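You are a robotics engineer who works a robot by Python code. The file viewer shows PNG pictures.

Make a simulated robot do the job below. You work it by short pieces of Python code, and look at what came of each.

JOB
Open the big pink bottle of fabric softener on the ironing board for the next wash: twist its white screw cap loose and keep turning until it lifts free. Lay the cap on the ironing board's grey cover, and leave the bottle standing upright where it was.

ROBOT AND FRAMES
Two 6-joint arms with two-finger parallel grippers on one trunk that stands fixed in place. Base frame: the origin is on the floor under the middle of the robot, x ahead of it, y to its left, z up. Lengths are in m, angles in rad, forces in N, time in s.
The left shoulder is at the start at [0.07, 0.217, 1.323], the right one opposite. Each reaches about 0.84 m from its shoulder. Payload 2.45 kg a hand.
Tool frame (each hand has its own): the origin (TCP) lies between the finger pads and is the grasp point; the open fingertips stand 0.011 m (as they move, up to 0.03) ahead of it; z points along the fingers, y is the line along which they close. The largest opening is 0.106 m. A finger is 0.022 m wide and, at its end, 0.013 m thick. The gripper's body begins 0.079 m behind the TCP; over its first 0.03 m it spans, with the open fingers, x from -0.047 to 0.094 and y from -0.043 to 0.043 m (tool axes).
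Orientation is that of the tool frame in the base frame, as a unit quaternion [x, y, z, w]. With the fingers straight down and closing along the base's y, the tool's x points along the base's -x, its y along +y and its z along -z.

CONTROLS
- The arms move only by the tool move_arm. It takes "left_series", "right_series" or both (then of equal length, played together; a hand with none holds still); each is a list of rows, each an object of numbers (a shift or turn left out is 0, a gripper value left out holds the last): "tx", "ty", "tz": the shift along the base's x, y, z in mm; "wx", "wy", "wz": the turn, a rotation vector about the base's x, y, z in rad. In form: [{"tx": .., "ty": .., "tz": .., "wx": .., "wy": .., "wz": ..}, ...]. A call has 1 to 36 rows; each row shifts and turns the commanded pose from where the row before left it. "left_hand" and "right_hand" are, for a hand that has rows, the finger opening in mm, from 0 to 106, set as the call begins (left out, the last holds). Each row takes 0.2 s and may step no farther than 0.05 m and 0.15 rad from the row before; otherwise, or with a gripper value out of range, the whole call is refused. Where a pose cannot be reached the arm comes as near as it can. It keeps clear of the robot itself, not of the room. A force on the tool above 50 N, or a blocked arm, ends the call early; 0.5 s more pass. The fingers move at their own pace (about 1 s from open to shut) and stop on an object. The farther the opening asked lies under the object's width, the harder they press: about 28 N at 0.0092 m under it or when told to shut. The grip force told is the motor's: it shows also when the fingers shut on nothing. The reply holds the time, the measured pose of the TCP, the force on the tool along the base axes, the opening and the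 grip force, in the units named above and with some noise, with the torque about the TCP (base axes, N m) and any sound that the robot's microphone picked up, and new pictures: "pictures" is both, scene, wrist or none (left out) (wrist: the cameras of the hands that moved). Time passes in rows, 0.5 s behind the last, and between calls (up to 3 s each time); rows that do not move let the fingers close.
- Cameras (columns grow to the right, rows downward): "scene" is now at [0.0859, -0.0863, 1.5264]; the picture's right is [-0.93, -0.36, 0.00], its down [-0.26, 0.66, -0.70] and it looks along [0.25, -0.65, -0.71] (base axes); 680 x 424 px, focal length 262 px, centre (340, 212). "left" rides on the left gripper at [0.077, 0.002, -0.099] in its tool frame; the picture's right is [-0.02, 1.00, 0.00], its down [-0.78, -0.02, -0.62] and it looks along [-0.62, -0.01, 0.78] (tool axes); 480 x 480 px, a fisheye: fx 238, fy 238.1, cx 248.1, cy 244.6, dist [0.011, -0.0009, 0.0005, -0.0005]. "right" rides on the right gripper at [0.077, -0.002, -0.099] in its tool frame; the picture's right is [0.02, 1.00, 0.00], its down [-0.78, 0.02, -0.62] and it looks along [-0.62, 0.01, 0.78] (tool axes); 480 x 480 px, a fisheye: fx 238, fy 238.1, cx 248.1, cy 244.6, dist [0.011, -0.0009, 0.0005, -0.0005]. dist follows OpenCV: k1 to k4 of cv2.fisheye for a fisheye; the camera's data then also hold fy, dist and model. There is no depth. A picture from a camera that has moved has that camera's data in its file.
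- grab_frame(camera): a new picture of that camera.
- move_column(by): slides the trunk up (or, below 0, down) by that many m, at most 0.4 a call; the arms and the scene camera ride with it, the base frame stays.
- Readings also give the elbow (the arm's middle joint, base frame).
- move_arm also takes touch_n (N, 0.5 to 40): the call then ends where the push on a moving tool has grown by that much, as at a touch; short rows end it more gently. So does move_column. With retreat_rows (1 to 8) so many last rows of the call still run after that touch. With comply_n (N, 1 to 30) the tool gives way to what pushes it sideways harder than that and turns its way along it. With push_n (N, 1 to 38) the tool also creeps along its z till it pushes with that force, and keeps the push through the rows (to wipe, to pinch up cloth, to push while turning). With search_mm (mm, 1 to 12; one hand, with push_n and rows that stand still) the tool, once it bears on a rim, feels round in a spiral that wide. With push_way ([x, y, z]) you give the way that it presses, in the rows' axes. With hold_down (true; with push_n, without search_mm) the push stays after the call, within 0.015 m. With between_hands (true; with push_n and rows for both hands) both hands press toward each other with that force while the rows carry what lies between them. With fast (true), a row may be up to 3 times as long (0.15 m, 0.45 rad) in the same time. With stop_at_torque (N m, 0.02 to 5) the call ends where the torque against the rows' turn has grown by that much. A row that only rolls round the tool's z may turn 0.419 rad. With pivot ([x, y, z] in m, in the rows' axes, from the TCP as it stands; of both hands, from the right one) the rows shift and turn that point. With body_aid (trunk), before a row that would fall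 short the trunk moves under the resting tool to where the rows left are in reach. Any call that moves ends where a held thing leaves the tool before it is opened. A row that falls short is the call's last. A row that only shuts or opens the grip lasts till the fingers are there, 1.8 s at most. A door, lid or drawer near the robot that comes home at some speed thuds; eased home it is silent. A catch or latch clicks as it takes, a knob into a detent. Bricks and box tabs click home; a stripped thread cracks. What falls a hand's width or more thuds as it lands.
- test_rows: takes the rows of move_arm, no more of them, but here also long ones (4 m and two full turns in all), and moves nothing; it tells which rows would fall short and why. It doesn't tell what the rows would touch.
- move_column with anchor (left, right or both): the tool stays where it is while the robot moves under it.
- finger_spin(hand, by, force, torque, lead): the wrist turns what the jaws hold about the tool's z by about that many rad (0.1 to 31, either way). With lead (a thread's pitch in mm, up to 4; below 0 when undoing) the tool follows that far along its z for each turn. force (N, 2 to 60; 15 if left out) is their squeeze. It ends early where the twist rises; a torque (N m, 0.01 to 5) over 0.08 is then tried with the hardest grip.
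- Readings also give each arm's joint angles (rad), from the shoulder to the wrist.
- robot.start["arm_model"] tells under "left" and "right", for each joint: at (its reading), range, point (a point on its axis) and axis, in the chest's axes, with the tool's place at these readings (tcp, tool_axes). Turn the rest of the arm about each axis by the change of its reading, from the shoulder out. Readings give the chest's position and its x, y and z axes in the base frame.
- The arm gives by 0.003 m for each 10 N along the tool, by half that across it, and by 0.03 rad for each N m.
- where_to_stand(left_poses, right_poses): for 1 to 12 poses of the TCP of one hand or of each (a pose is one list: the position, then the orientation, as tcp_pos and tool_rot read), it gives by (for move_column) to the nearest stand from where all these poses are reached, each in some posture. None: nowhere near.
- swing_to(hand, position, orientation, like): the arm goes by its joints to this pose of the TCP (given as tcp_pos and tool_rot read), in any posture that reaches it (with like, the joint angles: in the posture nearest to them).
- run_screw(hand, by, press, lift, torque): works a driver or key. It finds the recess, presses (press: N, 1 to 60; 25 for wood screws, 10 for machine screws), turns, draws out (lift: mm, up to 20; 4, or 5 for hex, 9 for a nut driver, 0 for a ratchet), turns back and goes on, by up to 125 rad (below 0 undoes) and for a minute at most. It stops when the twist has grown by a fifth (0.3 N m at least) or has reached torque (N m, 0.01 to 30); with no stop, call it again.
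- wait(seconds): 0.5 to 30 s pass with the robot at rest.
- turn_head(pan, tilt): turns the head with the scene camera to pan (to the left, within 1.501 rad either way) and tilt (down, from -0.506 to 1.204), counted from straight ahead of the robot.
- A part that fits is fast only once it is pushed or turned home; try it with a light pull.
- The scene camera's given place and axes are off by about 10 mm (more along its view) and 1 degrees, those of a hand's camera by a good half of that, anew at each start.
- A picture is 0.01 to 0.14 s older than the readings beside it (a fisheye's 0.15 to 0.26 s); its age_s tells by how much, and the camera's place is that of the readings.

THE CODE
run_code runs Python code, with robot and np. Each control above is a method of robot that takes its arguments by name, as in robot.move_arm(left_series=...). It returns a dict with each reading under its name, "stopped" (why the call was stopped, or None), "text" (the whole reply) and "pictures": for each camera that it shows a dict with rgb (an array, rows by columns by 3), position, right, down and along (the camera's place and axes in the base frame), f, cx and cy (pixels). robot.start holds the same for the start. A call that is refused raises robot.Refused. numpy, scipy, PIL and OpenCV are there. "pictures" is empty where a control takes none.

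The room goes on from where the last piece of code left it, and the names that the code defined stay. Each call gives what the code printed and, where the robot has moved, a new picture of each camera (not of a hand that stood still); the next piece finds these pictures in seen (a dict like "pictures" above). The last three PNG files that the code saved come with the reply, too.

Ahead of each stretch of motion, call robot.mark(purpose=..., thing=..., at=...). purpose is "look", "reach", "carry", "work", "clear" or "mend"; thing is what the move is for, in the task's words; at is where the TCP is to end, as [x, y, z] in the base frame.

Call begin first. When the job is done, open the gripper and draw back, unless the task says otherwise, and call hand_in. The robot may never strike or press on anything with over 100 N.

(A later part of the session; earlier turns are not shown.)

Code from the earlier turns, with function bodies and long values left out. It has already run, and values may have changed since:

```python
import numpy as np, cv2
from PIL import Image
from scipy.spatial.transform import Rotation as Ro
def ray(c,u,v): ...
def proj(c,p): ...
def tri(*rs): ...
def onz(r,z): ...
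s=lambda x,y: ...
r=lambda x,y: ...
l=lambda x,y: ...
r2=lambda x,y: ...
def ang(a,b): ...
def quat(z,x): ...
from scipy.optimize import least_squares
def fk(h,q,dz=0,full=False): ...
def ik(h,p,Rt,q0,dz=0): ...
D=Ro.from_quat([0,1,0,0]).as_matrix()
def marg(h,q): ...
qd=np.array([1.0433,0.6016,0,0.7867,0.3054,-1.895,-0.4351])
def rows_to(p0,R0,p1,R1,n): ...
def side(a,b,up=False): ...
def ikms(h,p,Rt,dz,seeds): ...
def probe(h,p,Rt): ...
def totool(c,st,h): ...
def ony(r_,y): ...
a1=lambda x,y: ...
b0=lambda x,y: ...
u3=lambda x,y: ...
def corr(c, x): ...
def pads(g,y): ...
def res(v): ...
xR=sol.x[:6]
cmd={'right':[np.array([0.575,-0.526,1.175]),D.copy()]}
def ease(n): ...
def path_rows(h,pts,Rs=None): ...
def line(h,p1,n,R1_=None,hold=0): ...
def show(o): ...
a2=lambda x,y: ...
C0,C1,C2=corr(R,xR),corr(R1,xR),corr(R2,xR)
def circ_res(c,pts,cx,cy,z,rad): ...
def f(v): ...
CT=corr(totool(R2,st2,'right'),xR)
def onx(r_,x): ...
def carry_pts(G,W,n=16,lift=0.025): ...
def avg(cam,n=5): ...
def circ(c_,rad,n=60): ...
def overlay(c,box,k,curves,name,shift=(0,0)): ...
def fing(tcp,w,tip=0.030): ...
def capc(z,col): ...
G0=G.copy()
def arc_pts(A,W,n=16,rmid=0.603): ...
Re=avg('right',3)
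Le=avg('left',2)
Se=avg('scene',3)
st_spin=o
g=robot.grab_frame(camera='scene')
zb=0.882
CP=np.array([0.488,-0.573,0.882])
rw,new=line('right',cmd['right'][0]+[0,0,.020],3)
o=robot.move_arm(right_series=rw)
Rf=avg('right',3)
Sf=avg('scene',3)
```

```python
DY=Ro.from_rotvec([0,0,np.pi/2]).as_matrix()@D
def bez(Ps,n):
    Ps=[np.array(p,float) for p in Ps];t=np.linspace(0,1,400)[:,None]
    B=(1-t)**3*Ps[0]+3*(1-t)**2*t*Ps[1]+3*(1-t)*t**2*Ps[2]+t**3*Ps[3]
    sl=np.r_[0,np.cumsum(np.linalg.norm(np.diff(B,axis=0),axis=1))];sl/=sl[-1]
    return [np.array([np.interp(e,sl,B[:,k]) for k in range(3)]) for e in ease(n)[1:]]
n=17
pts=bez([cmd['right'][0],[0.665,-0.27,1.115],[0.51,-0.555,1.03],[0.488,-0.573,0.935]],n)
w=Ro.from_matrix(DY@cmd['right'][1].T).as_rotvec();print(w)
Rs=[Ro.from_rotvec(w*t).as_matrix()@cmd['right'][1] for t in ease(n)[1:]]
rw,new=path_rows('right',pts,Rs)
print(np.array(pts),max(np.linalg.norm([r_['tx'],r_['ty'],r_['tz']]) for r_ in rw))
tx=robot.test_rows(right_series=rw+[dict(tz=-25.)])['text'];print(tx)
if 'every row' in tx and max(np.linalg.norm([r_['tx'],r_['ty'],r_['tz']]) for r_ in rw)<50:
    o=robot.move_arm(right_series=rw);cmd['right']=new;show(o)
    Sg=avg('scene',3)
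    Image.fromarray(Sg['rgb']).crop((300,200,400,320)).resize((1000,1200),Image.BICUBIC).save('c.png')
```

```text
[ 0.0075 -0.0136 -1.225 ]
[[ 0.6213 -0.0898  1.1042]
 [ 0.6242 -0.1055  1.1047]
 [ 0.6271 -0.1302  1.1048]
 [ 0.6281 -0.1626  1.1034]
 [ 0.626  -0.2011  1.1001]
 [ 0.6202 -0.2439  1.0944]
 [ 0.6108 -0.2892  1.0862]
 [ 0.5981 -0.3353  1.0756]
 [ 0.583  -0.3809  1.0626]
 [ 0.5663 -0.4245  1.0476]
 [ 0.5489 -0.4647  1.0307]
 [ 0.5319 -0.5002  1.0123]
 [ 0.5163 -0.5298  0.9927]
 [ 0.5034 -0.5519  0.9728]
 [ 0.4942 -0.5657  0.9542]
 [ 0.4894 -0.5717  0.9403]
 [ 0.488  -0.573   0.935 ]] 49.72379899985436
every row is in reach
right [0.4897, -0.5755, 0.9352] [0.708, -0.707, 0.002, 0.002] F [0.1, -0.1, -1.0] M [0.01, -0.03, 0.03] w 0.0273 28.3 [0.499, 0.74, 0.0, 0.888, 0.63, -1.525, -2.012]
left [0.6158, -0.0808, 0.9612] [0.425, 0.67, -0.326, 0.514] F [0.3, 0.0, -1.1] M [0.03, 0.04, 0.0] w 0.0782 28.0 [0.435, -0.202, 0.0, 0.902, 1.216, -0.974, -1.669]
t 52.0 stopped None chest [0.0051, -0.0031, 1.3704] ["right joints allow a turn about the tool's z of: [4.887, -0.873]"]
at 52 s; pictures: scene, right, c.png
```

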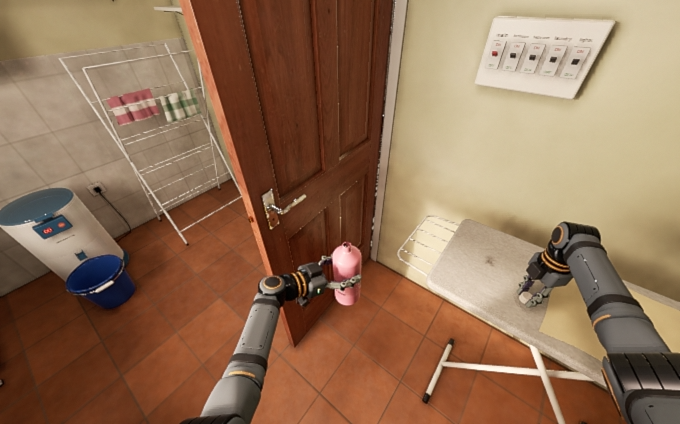

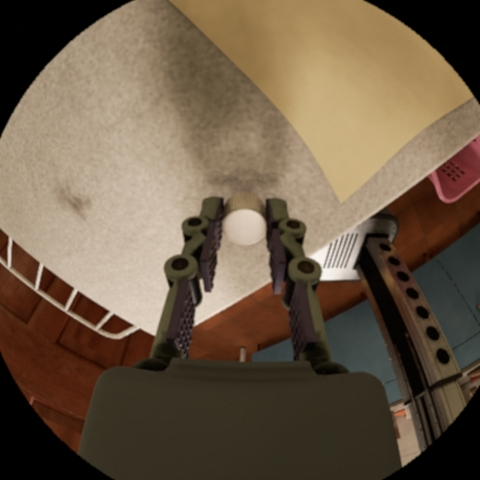

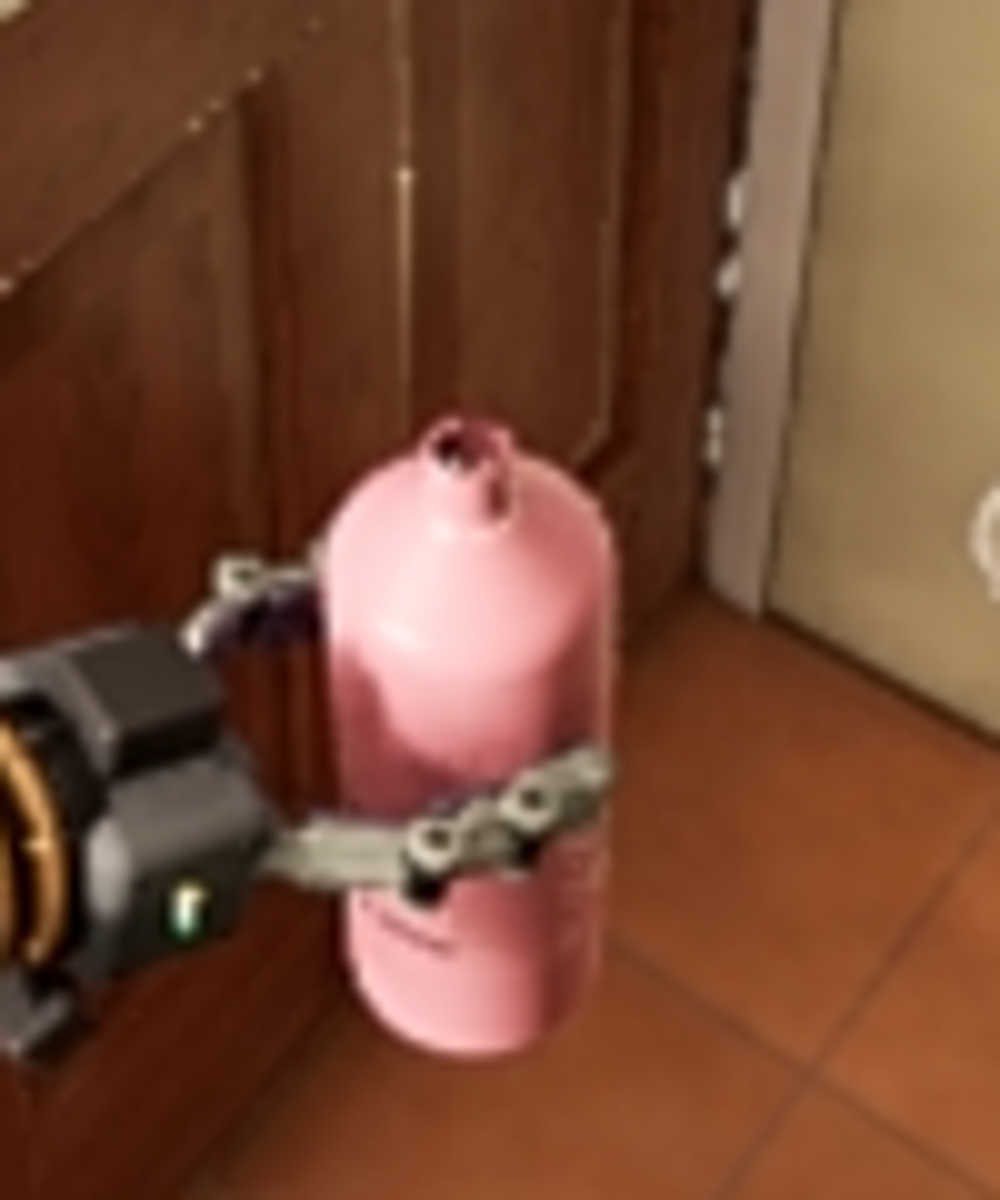

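```python
o=robot.move_arm(right_series=[dict(tz=-5.)]*2+[dict(tz=-2.5)]*12,touch_n=2.5);show(o)
Rh=avg('right',3)
Image.fromarray(Rh['rgb']).crop((165,120,335,290)).resize((1190,1190),Image.BICUBIC).save('a.png')
```

```text
right [0.4904, -0.5743, 0.9129] [0.709, -0.706, 0.0, 0.001] F [-0.4, 0.9, 0.1] M [-0.01, 0.02, 0.02] w 0.0273 27.8 [0.545, 0.702, 0.0, 0.77, 0.586, -1.459, -2.059]
left [0.6161, -0.0799, 0.9593] [0.426, 0.67, -0.326, 0.513] F [-0.2, -1.1, -1.2] M [0.04, 0.04, 0.0] w 0.0782 28.2 [0.436, -0.202, 0.0, 0.895, 1.22, -0.972, -1.674]
t 54.5 stopped stopped in row 10 (right hand): the force on the tool changed by as much as was asked; the commanded pose now lies on the row's line, as far along as the tool got chest [0.0049, -0.003, 1.3703] ["right joints allow a turn about the tool's z of: [5.061, -0.873]", "stopped in row 10 (right hand): the force on the tool changed by as much as was asked; the commanded pose now lies on the row's line, as far along as the tool got"]
at 54 s; pictures: scene, right, a.png
```

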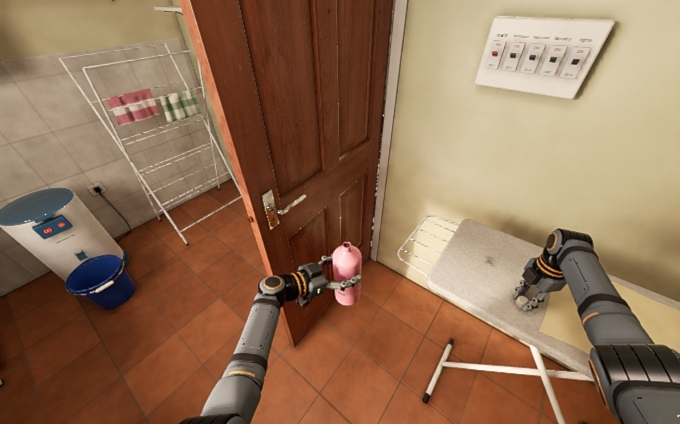

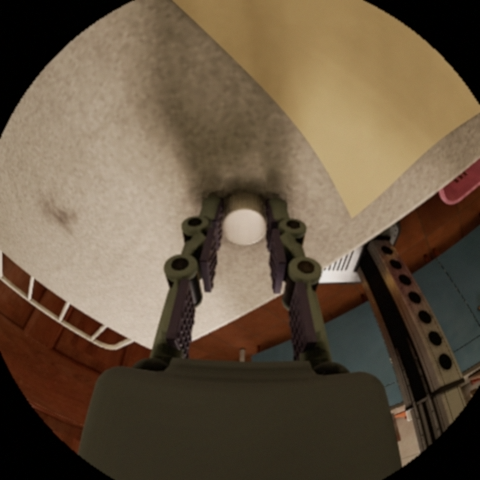

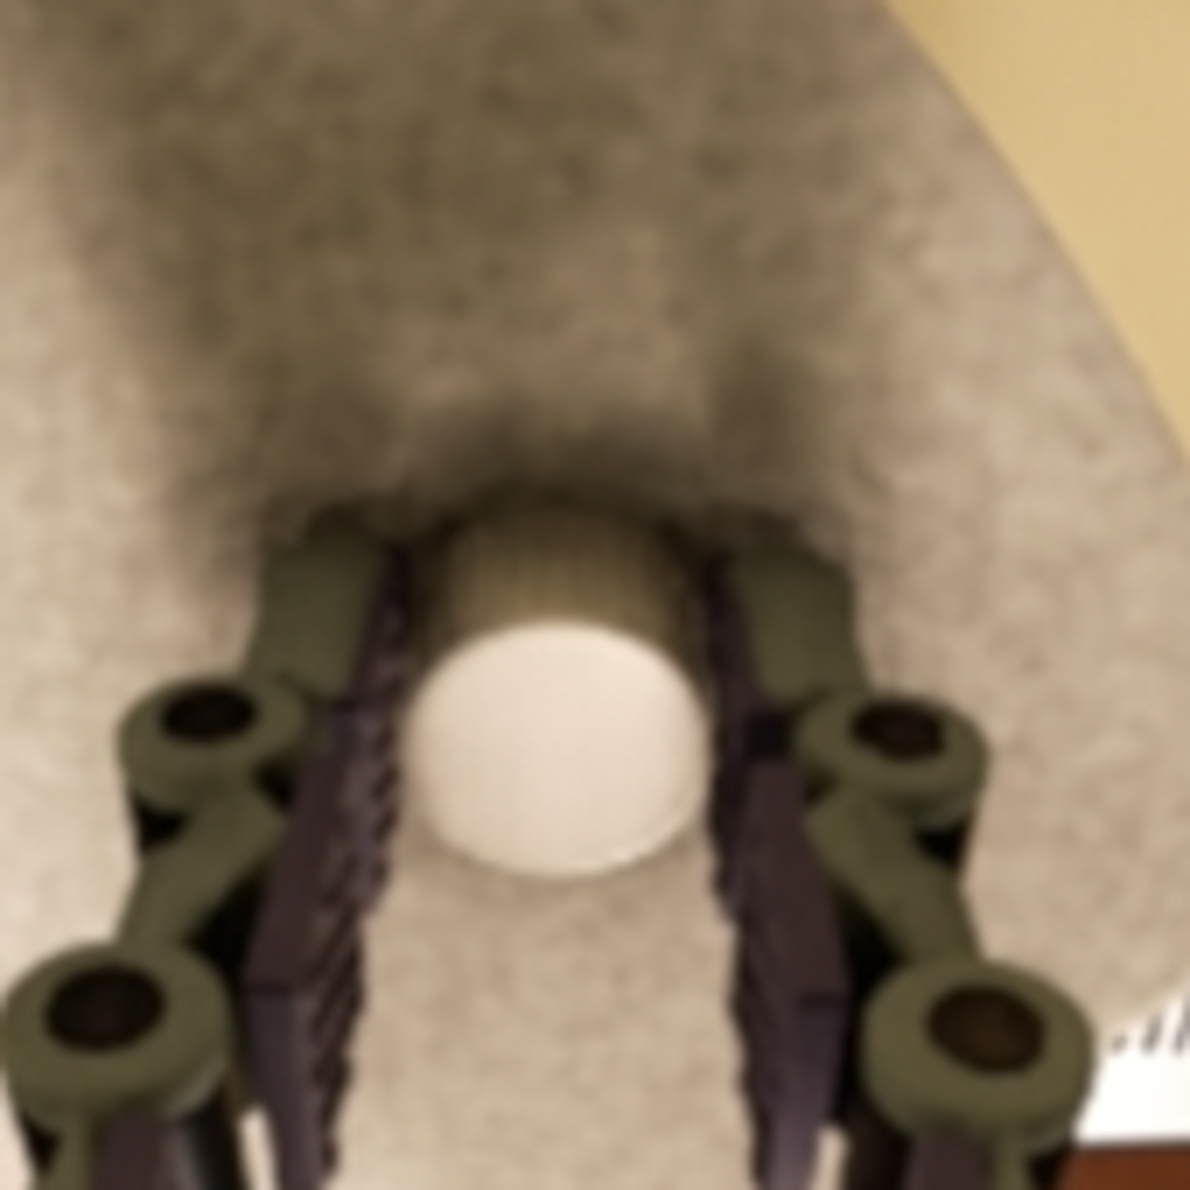

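```python
cmd['right']=[np.array([0.488,-0.573,0.9126]),DY.copy()]
n=19
hov=np.array([0.6185,-0.084,1.101])
pts=[np.array([0.488,-0.573,z]) for z in(0.918,0.932)]
Ps=[np.array(p) for p in([0.488,-0.573,0.932],[0.50,-0.565,1.04],[0.665,-0.27,1.115],hov)]
t=np.linspace(0,1,400)[:,None];B=(1-t)**3*Ps[0]+3*(1-t)**2*t*Ps[1]+3*(1-t)*t**2*Ps[2]+t**3*Ps[3]
sl=np.r_[0,np.cumsum(np.linalg.norm(np.diff(B,axis=0),axis=1))]
steps=np.array([22,30,38,44,47,48,48,48,47,45,42,38,32,24,15,7.]);steps*=sl[-1]*1000/steps.sum();print(steps)
pts+=[np.array([np.interp(e,sl,B[:,k]) for k in range(3)]) for e in np.cumsum(steps)/1000]
rw,new=path_rows('right',pts)
tx=robot.test_rows(right_series=rw)['text'];print(tx,np.array(pts))
if 'every row' in tx and steps.max()<50:
    robot.mark(purpose='clear',thing='white screw cap on the grey cover',at=[0.488,-0.573,0.932])
    o=robot.move_arm(right_series=[{}],right_hand=46);show(o)
    robot.mark(purpose='reach',thing='neck of the open fabric softener bottle',at=[0.6185,-0.084,1.075])
    o=robot.move_arm(right_series=rw);cmd['right']=new;show(o)
    Ri=avg('right',4);Si=avg('scene',4);st_i=o
    Image.fromarray(Ri['rgb']).crop((165,120,335,290)).resize((1190,1190),Image.BICUBIC).save('a.png')
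    Image.fromarray(Si['rgb']).crop((315,205,375,275)).resize((1080,1260),Image.BICUBIC).save('b.png')
    Image.fromarray(Si['rgb']).crop((420,210,620,360)).resize((1200,900),Image.BICUBIC).save('c.png')
```

```text
[21.811  29.7422 37.6735 43.6219 46.5961 47.5875 47.5875 47.5875 46.5961
 44.6133 41.6391 37.6735 31.725  23.7938 14.8711  6.9399]
right hand would fall short: row 12, 14 (row 12: joint 5 at its end (1 is at the shoulder); short by 0.044 m and 0.0 rad; another posture of the arm reaches the last pose; with body_aid the robot looks for a place from which the rows are in reach) [[ 0.488  -0.573   0.918 ]
 [ 0.488  -0.573   0.932 ]
 [ 0.4922 -0.5679  0.9527]
 [ 0.5016 -0.5529  0.9764]
 [ 0.5158 -0.5274  1.0001]
 [ 0.5329 -0.4936  1.0218]
 [ 0.5508 -0.4549  1.0405]
 [ 0.5681 -0.4135  1.0563]
 [ 0.5841 -0.3707  1.0695]
 [ 0.5984 -0.3266  1.0804]
 [ 0.6103 -0.2824  1.089 ]
 [ 0.6192 -0.2392  1.0955]
 [ 0.6247 -0.1982  1.0998]
 [ 0.6267 -0.1606  1.1021]
 [ 0.6257 -0.1289  1.1027]
 [ 0.6229 -0.1053  1.1022]
 [ 0.6201 -0.0907  1.1015]
 [ 0.6185 -0.084   1.101 ]]
at 54 s; pictures: scene
```

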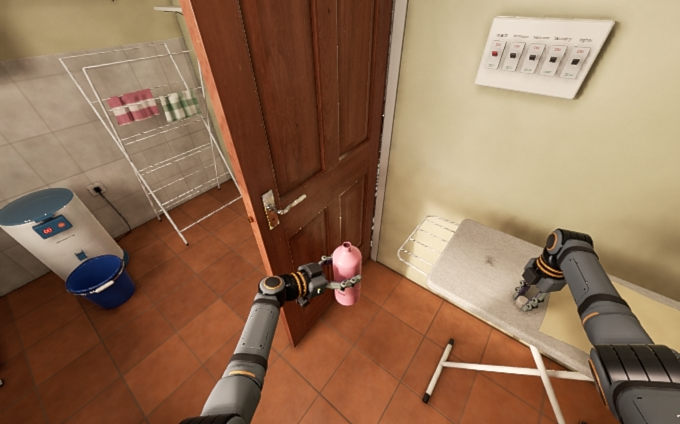

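```python
hov=np.array([0.6195,-0.084,1.098])
pts=[np.array([0.488,-0.573,z]) for z in(0.918,0.932)]
Ps=[np.array(p) for p in([0.488,-0.573,0.932],[0.51,-0.565,1.03],[0.71,-0.29,1.105],hov)]
B=(1-t)**3*Ps[0]+3*(1-t)**2*t*Ps[1]+3*(1-t)*t**2*Ps[2]+t**3*Ps[3]
sl=np.r_[0,np.cumsum(np.linalg.norm(np.diff(B,axis=0),axis=1))]
steps=np.array([22,30,38,44,47,48,48,48,48,47,44,40,33,25,15,7.]);steps*=sl[-1]*1000/steps.sum();print(steps.max())
pts+=[np.array([np.interp(e,sl,B[:,k]) for k in range(3)]) for e in np.cumsum(steps)/1000]
rw,new=path_rows('right',pts)
tx=robot.test_rows(right_series=rw)['text'];print(tx,np.array(pts)[-8:])
if 'every row' in tx and steps.max()<50:
    robot.mark(purpose='clear',thing='white screw cap on the grey cover',at=[0.488,-0.573,0.932])
    o=robot.move_arm(right_series=[{}],right_hand=46);show(o)
    robot.mark(purpose='reach',thing='neck of the open fabric softener bottle',at=[0.6195,-0.084,1.075])
    o=robot.move_arm(right_series=rw);cmd['right']=new;show(o)
    Ri=avg('right',4);Si=avg('scene',4);st_i=o
    Image.fromarray(Ri['rgb']).crop((165,120,335,290)).resize((1190,1190),Image.BICUBIC).save('a.png')
    Image.fromarray(Si['rgb']).crop((315,205,375,275)).resize((1080,1260),Image.BICUBIC).save('b.png')
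    Image.fromarray(Si['rgb']).crop((420,210,620,360)).resize((1200,900),Image.BICUBIC).save('c.png')
```

```text
47.49626916550903
every row is in reach [[ 0.6333 -0.288   1.0822]
 [ 0.6406 -0.2426  1.0893]
 [ 0.6429 -0.1994  1.0942]
 [ 0.6403 -0.1601  1.0971]
 [ 0.6344 -0.128   1.0983]
 [ 0.6274 -0.1043  1.0984]
 [ 0.6222 -0.0904  1.0982]
 [ 0.6195 -0.084   1.098 ]]
right [0.4895, -0.5738, 0.912] [0.709, -0.706, -0.002, 0.001] F [-0.3, -0.4, -0.3] M [0.01, 0.0, 0.03] w 0.0463 0.1 [0.543, 0.703, 0.0, 0.771, 0.588, -1.461, -2.059]
left [0.616, -0.0797, 0.9592] [0.425, 0.67, -0.326, 0.514] F [0.8, -0.4, -0.8] M [0.09, 0.03, 0.02] w 0.0782 27.8 [0.436, -0.202, 0.0, 0.897, 1.22, -0.972, -1.674]
t 55.2 stopped None chest [0.0051, -0.0031, 1.3704] ["right joints allow a turn about the tool's z of: [5.061, -0.873]"]
right [0.6217, -0.0833, 1.0984] [0.709, -0.706, -0.001, 0.002] F [0.5, 0.3, 1.1] M [-0.01, 0.04, -0.02] w 0.0463 0.1 [0.901, -0.283, 0.0, 1.066, -0.192, -1.979, -1.428]
left [0.6174, -0.0796, 0.9598] [0.426, 0.669, -0.327, 0.514] F [0.7, 0.4, -1.4] M [0.07, 0.03, -0.02] w 0.0782 27.9 [0.435, -0.204, 0.0, 0.901, 1.216, -0.972, -1.672]
t 59.7 stopped None chest [0.0076, -0.0001, 1.3689] ["right joints allow a turn about the tool's z of: [4.363, -1.571]"]
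at 60 s; pictures: scene, right, a.png, b.png, c.png
```

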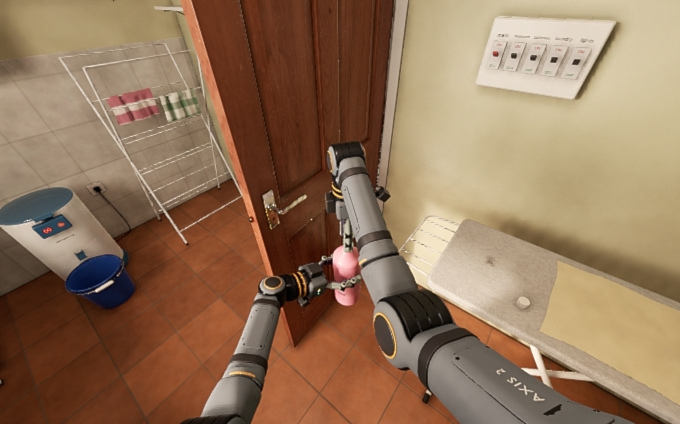

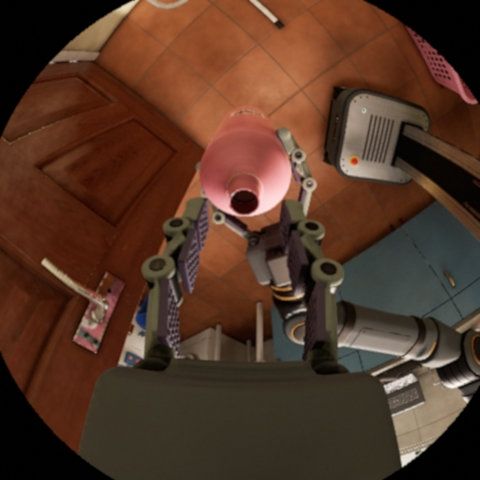

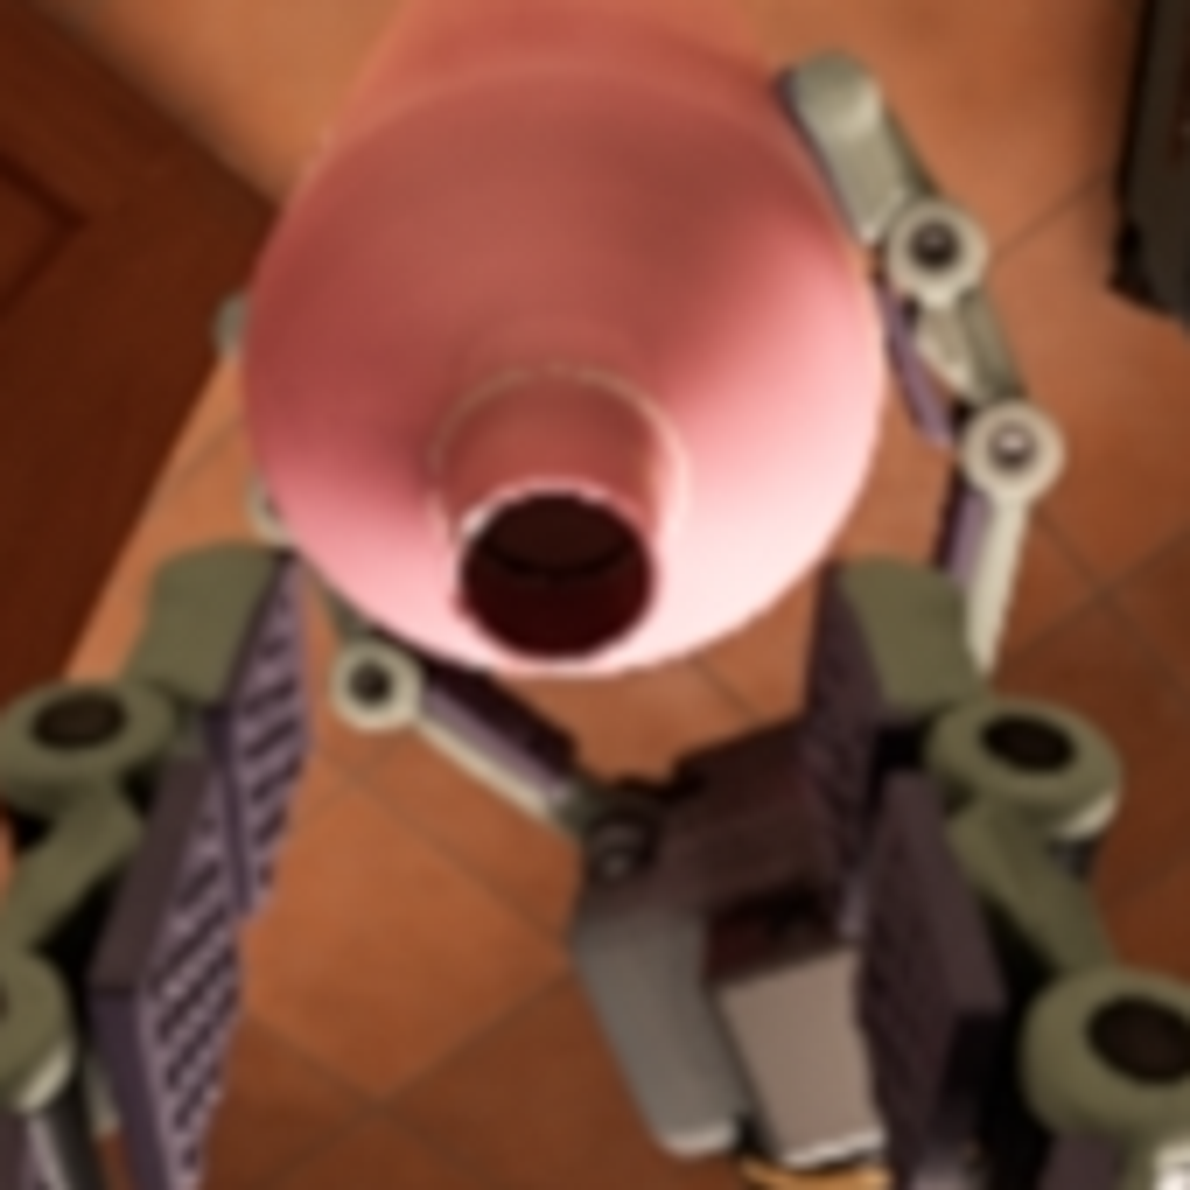

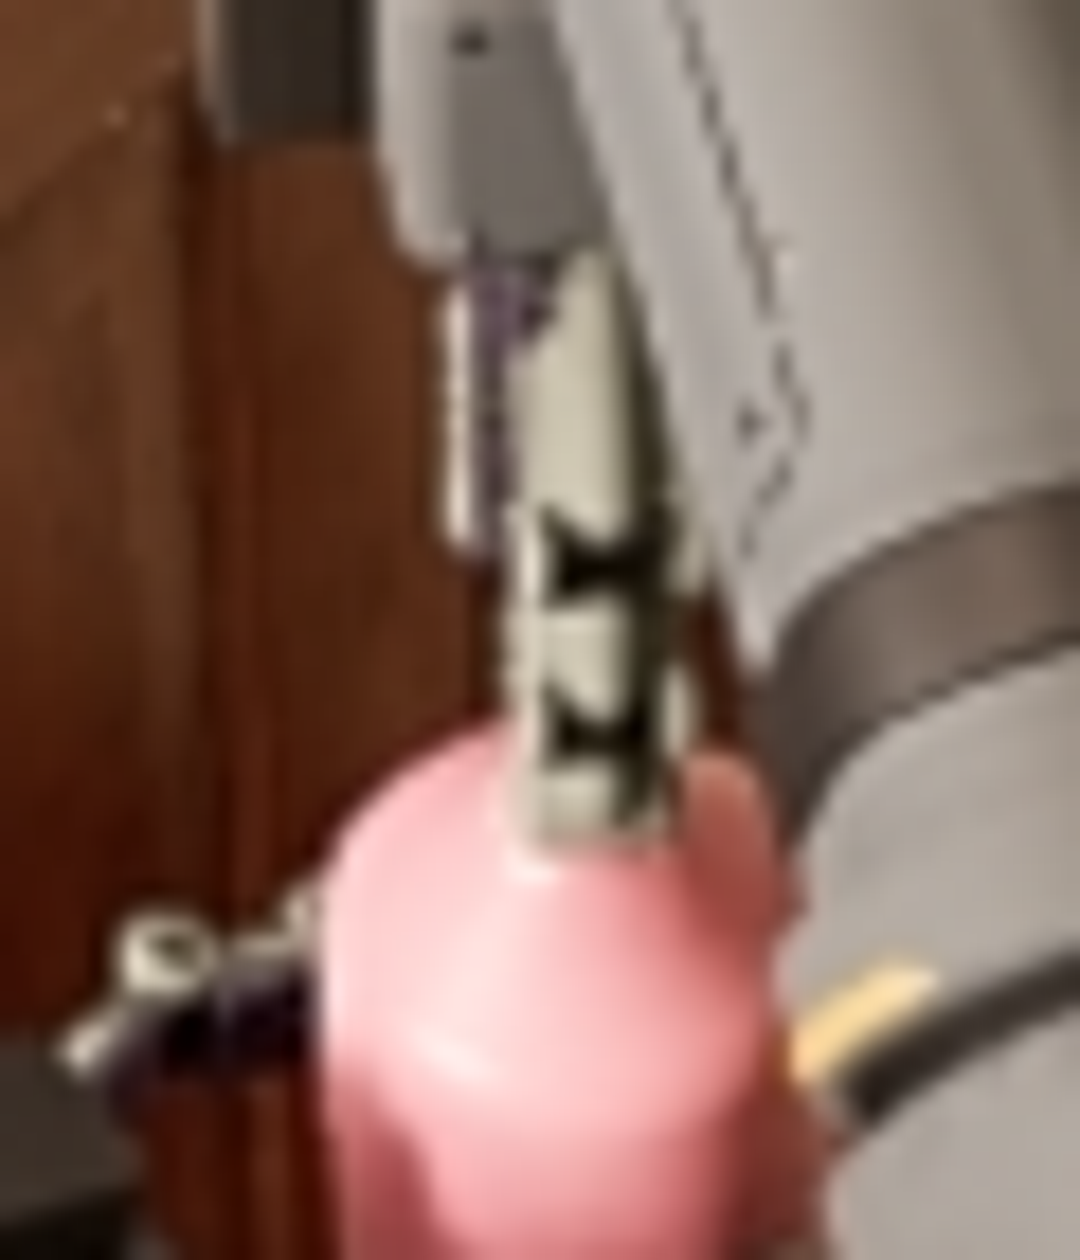

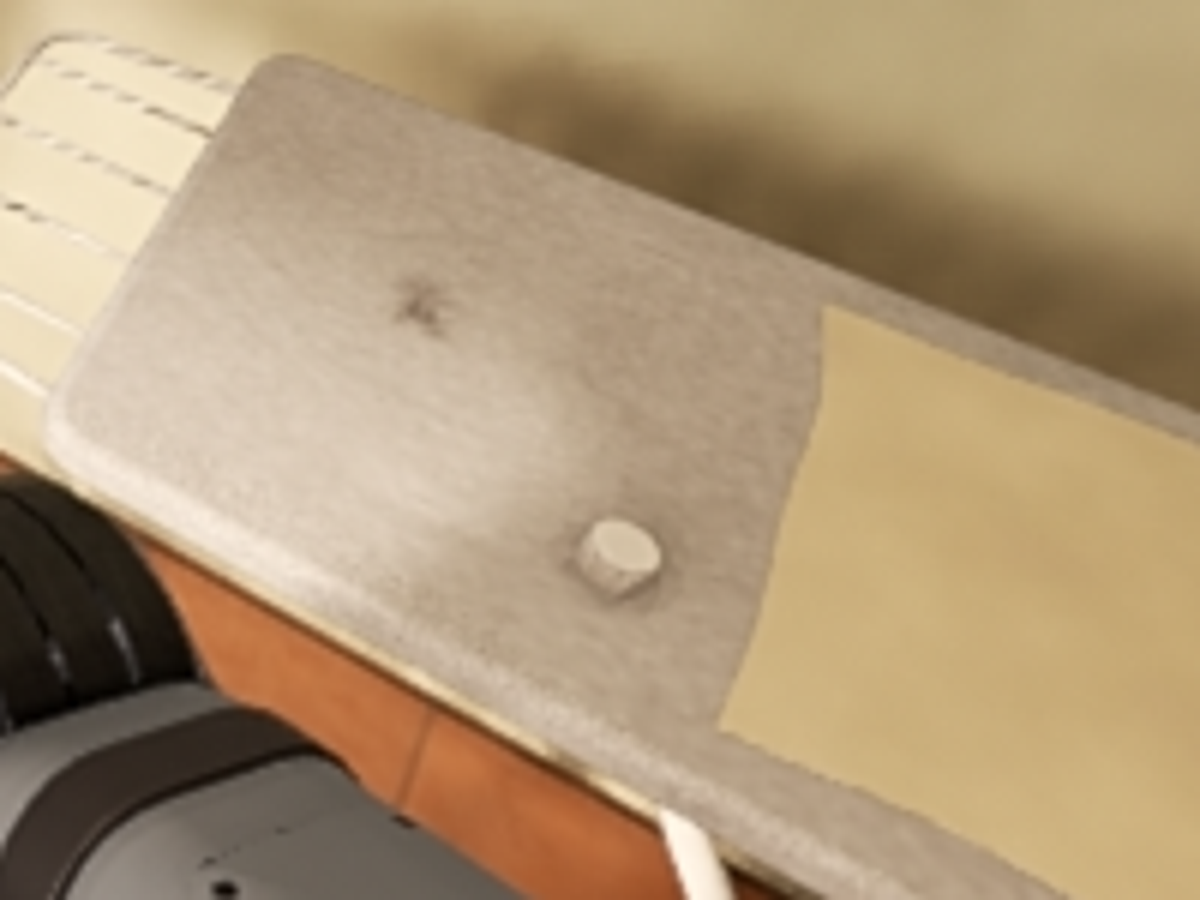

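```python
a7=lambda x,y:(165+x/7-.5,120+y/7-.5)
Ci=corr(Ri,xR)
top=[a7(*p) for p in((555,482),(485,503),(452,575),(485,645),(555,665),(630,640),(663,575),(630,505))]
ring=[a7(*p) for p in((558,370),(480,392),(432,465),(640,395),(686,480),(672,540))]
shd=[a7(*p) for p in((243,370),(884,370),(555,68),(555,678),(300,545),(825,540))]
for nm,pp,zs in(('top',top,(1.056,1.060,1.064)),('ring',ring,(1.036,1.040,1.044)),('shoulder',shd,(1.010,1.016,1.022))):
    for z in zs:
        ff=least_squares(lambda v:circ_res(Ci,pp,v[0],v[1],z,v[2]),[.62,-.08,.015]);print(nm,z,ff.x,np.abs(ff.fun).max().round(1))
# held cap in the tool frame, as a check of the camera
caph=[a7(*p) for p in((556,620),(402,750),(556,880),(710,750),(450,655),(665,655))]
for z in(0.010,0.013,0.016):
    ff=least_squares(lambda v:circ_res(CT,caph,v[0],v[1],z,v[2]),[0,0,.015]);print('held cap',z,ff.x)
print(Ci['position'])
```

```text
top 1.056 [ 0.6227 -0.0844  0.0102] 0.3
top 1.06 [ 0.6228 -0.0865  0.0099] 0.3
top 1.064 [ 0.6228 -0.0886  0.0096] 0.2
ring 1.036 [ 0.6227 -0.0844  0.0137] 0.1
ring 1.04 [ 0.6227 -0.0863  0.0134] 0.1
ring 1.044 [ 0.6228 -0.0881  0.0131] 0.1
shoulder 1.01 [ 0.6225 -0.0851  0.0392] 1.1
shoulder 1.016 [ 0.6226 -0.0875  0.038 ] 1.1
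shoulder 1.022 [ 0.6226 -0.0899  0.0368] 1.0
held cap 0.01 [ 0.0038 -0.0006  0.0125]
held cap 0.013 [ 0.0018 -0.0006  0.0128]
held cap 0.016 [-0.0003 -0.0006  0.0132]
[ 0.6235 -0.1599  1.1989]
at 60 s; pictures: none, as the robot has not moved
```

```python
NK=np.array([hov[0]+0.0003,hov[1]-0.0016,1.0715])
robot.mark(purpose='reach',thing='neck of the open fabric softener bottle',at=[float(v) for v in NK])
rw,new=line('right',NK,4)
o=robot.move_arm(right_series=rw);cmd['right']=new;show(o)
if o['stopped'] is None and np.linalg.norm(o['right_contact_force'])<3:
    o=robot.move_arm(right_series=[{}],right_hand=0);show(o)
Rj=avg('right',3);Sj=avg('scene',3)
Image.fromarray(Rj['rgb']).crop((165,120,335,290)).resize((1190,1190),Image.BICUBIC).save('a.png')
Image.fromarray(Sj['rgb']).crop((315,205,375,275)).resize((1080,1260),Image.BICUBIC).save('b.png')
```

```text
right [0.6207, -0.0867, 1.0718] [0.709, -0.706, -0.001, 0.002] F [0.4, 0.1, 0.5] M [-0.03, -0.01, -0.01] w 0.0463 0.2 [0.864, -0.274, 0.0, 1.045, -0.19, -1.923, -1.429]
left [0.6173, -0.0797, 0.9597] [0.426, 0.669, -0.327, 0.514] F [-0.3, 0.8, -1.3] M [0.08, 0.06, -0.03] w 0.0782 28.0 [0.435, -0.204, 0.0, 0.901, 1.216, -0.972, -1.672]
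t 61.0 stopped None chest [0.0076, -0.0001, 1.3689] ["right joints allow a turn about the tool's z of: [4.363, -1.571]"]
right [0.6211, -0.0863, 1.0715] [0.709, -0.706, 0.0, 0.001] F [-0.8, 0.1, 1.6] M [0.02, 0.04, 0.01] w 0.0216 27.9 [0.864, -0.274, 0.0, 1.045, -0.192, -1.92, -1.429]
left [0.6169, -0.0807, 0.9591] [0.425, 0.669, -0.328, 0.513] F [0.8, 0.4, -2.6] M [0.01, 0.05, -0.02] w 0.0782 27.7 [0.436, -0.204, 0.0, 0.895, 1.218, -0.972, -1.674]
t 62.0 stopped None chest [0.0077, -0.0001, 1.3689] ["right joints allow a turn about the tool's z of: [4.363, -1.571]"]
at 62 s; pictures: scene, right, a.png, b.png
```

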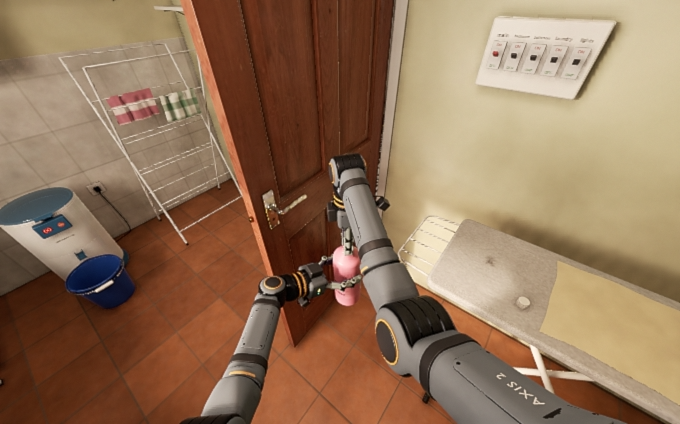

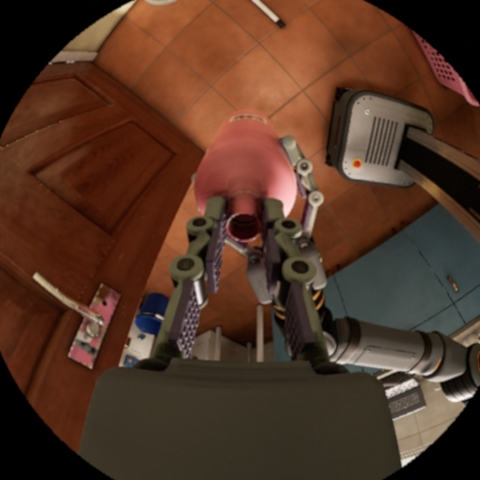

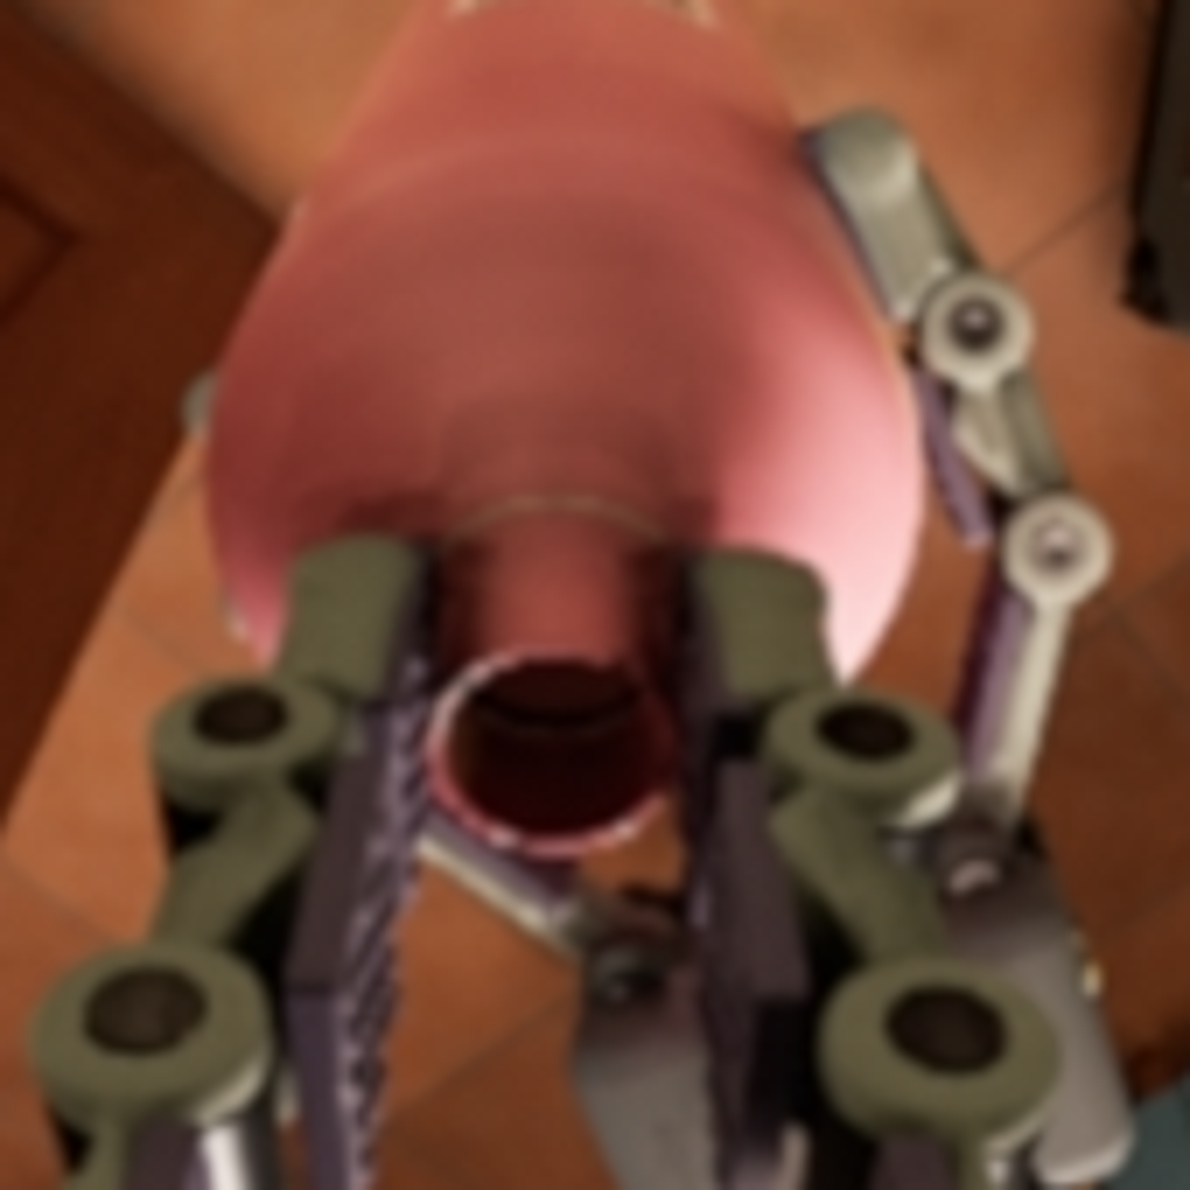

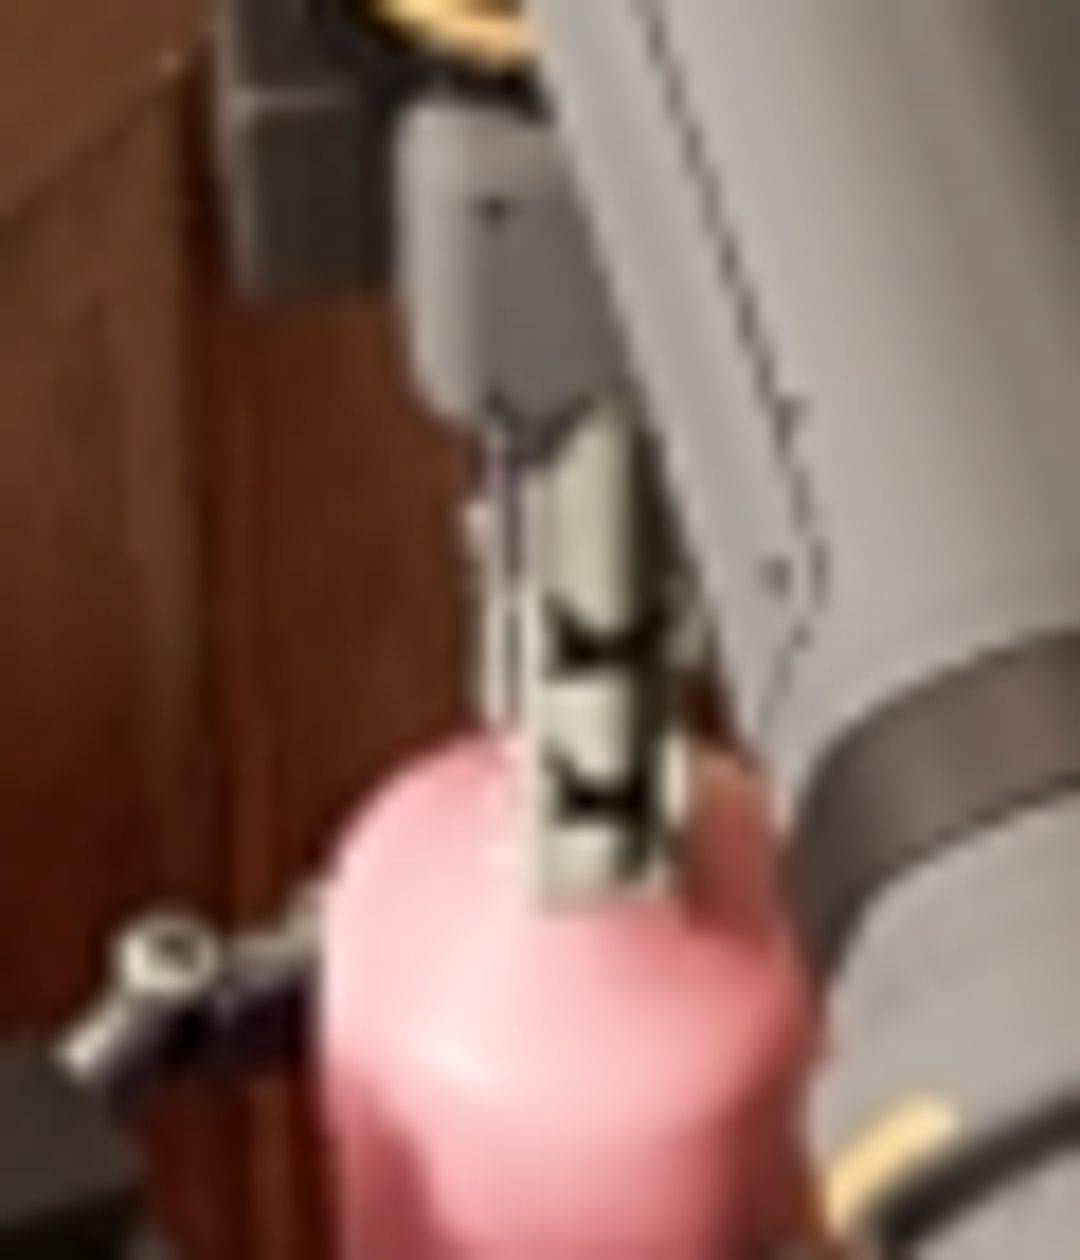

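```python
robot.mark(purpose='carry',thing='open fabric softener bottle, back to its place on the ironing board',at=[float(G0[0]),float(G0[1]),1.129])
rw,new=path_rows('right',[NK+[0,0,.0015],NK+[0,0,.0035]])
o=robot.move_arm(right_series=rw);cmd['right']=new;show(o)
Rk=avg('right',3)
Image.fromarray(Rk['rgb']).crop((165,120,335,290)).resize((1190,1190),Image.BICUBIC).save('a.png')
```

```text
right [0.6213, -0.0868, 1.073] [0.709, -0.706, 0.0, 0.001] F [-0.3, 1.0, -4.0] M [0.01, -0.04, 0.01] w 0.0216 27.8 [0.864, -0.274, 0.0, 1.052, -0.192, -1.923, -1.431]
left [0.6177, -0.08, 0.9623] [0.427, 0.669, -0.327, 0.513] F [0.5, 0.3, -0.1] M [0.11, 0.03, -0.08] w 0.0782 28.2 [0.435, -0.206, 0.0, 0.902, 1.215, -0.972, -1.669]
t 62.8 stopped None chest [0.0076, -0.0002, 1.3689] ["right joints allow a turn about the tool's z of: [4.363, -1.571]"]
at 63 s; pictures: scene, a.png
```

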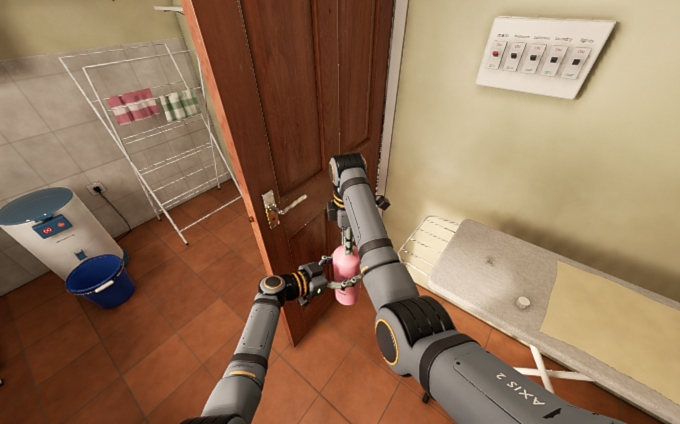

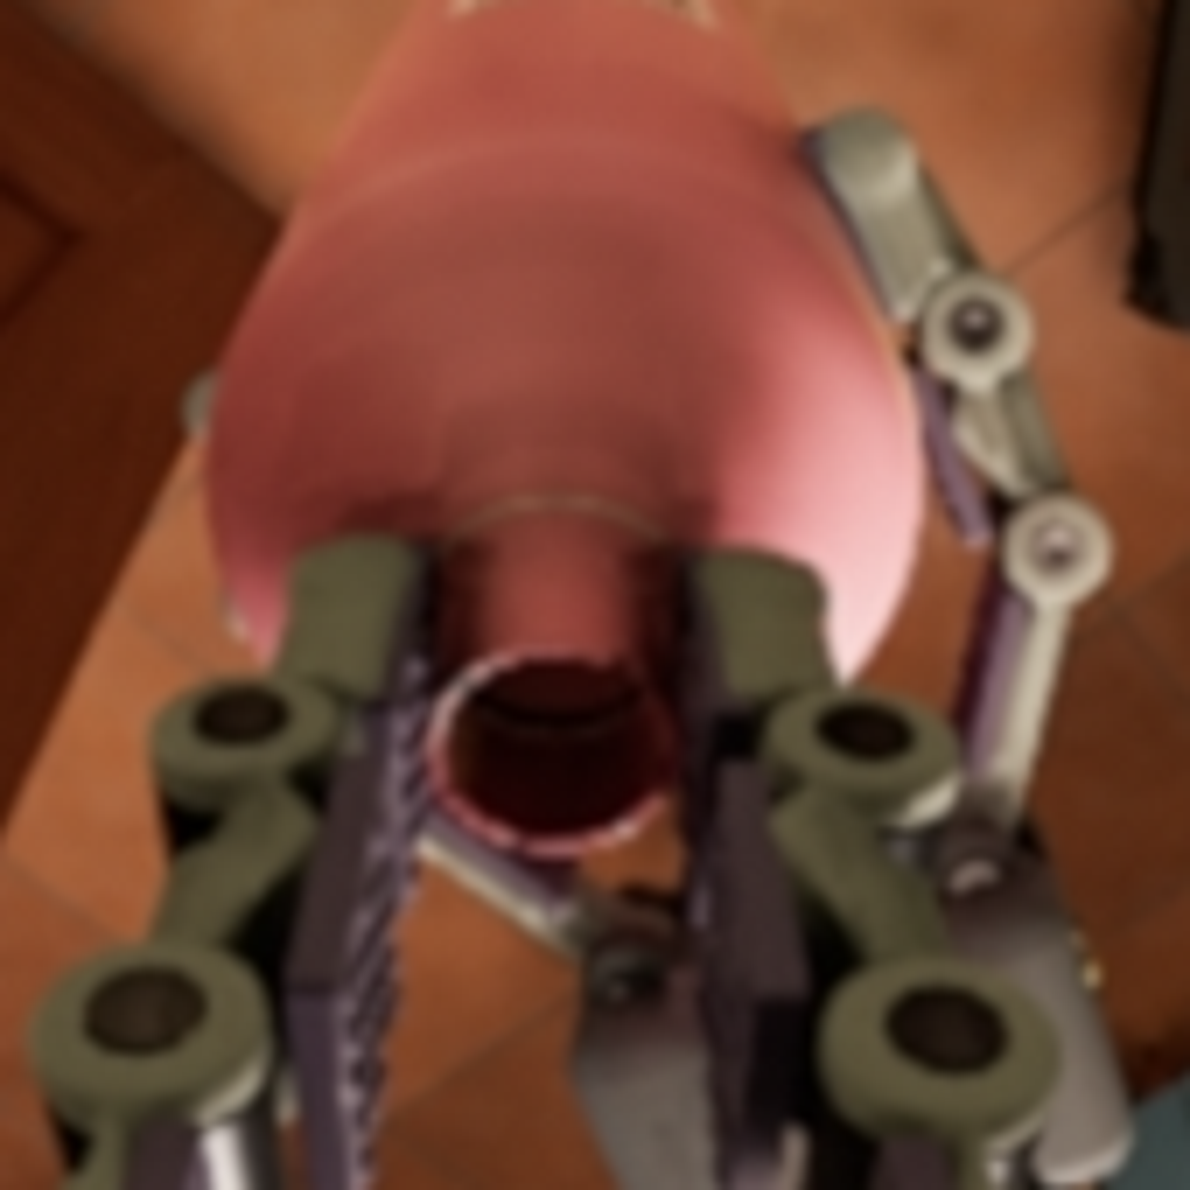

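```python
rw,new=path_rows('right',[NK+[0,0,.0065]])
o=robot.move_arm(right_series=rw);cmd['right']=new;show(o)
Rl=avg('right',3)
def shift(A,B_,box=(222,190,268,246)):
    a=cv2.cvtColor(A['rgb'],cv2.COLOR_RGB2GRAY).astype(np.float32)[box[1]:box[3],box[0]:box[2]]
    b=cv2.cvtColor(B_['rgb'],cv2.COLOR_RGB2GRAY).astype(np.float32)[box[1]:box[3],box[0]:box[2]]
    return cv2.findTransformECC(a,b,np.eye(2,3,dtype=np.float32),cv2.MOTION_TRANSLATION)[1][:,2]
sh_=shift(Rj,Rl,(230,185,260,235));print('neck shift px',sh_)
if o['right_contact_force'][2]<-6 and np.abs(sh_).max()<0.8:
    robot.mark(purpose='clear',thing='body of the fabric softener bottle',at=[0.56,0.045,0.995])
    o=robot.move_arm(left_series=[{}],left_hand=104);show(o)
    Rm_=avg('right',3);print(shift(Rj,Rm_,(230,185,260,235)))
```

```text
right [0.6211, -0.0874, 1.073] [0.709, -0.705, 0.0, 0.0] F [0.2, 1.6, -10.7] M [0.04, -0.01, 0.07] w 0.0216 27.3 [0.864, -0.274, 0.0, 1.054, -0.19, -1.927, -1.433]
left [0.6173, -0.08, 0.963] [0.428, 0.668, -0.327, 0.514] F [0.2, -2.4, 2.7] M [0.15, -0.09, -0.08] w 0.0782 27.5 [0.435, -0.206, 0.0, 0.908, 1.211, -0.974, -1.669]
t 63.3 stopped None chest [0.0076, -0.0001, 1.3689] ["right joints allow a turn about the tool's z of: [4.363, -1.571]"]
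neck shift px [-0.013   0.0618]
right [0.621, -0.0862, 1.0751] [0.707, -0.707, 0.001, 0.001] F [0.2, 0.0, -8.2] M [0.02, -0.01, 0.0] w 0.0216 27.9 [0.867, -0.274, 0.0, 1.056, -0.192, -1.93, -1.431]
left [0.6168, -0.0777, 0.9616] [0.428, 0.668, -0.327, 0.513] F [-0.4, 0.1, -0.1] M [0.0, 0.02, -0.04] w 0.1039 0.0 [0.433, -0.204, 0.0, 0.904, 1.215, -0.976, -1.672]
t 64.0 stopped None chest [0.0076, -0.0001, 1.3689] ["left joints allow a turn about the tool's z of: [1.222, -4.538]"]
[0.0968 0.0551]
at 64 s; pictures: scene, left
```

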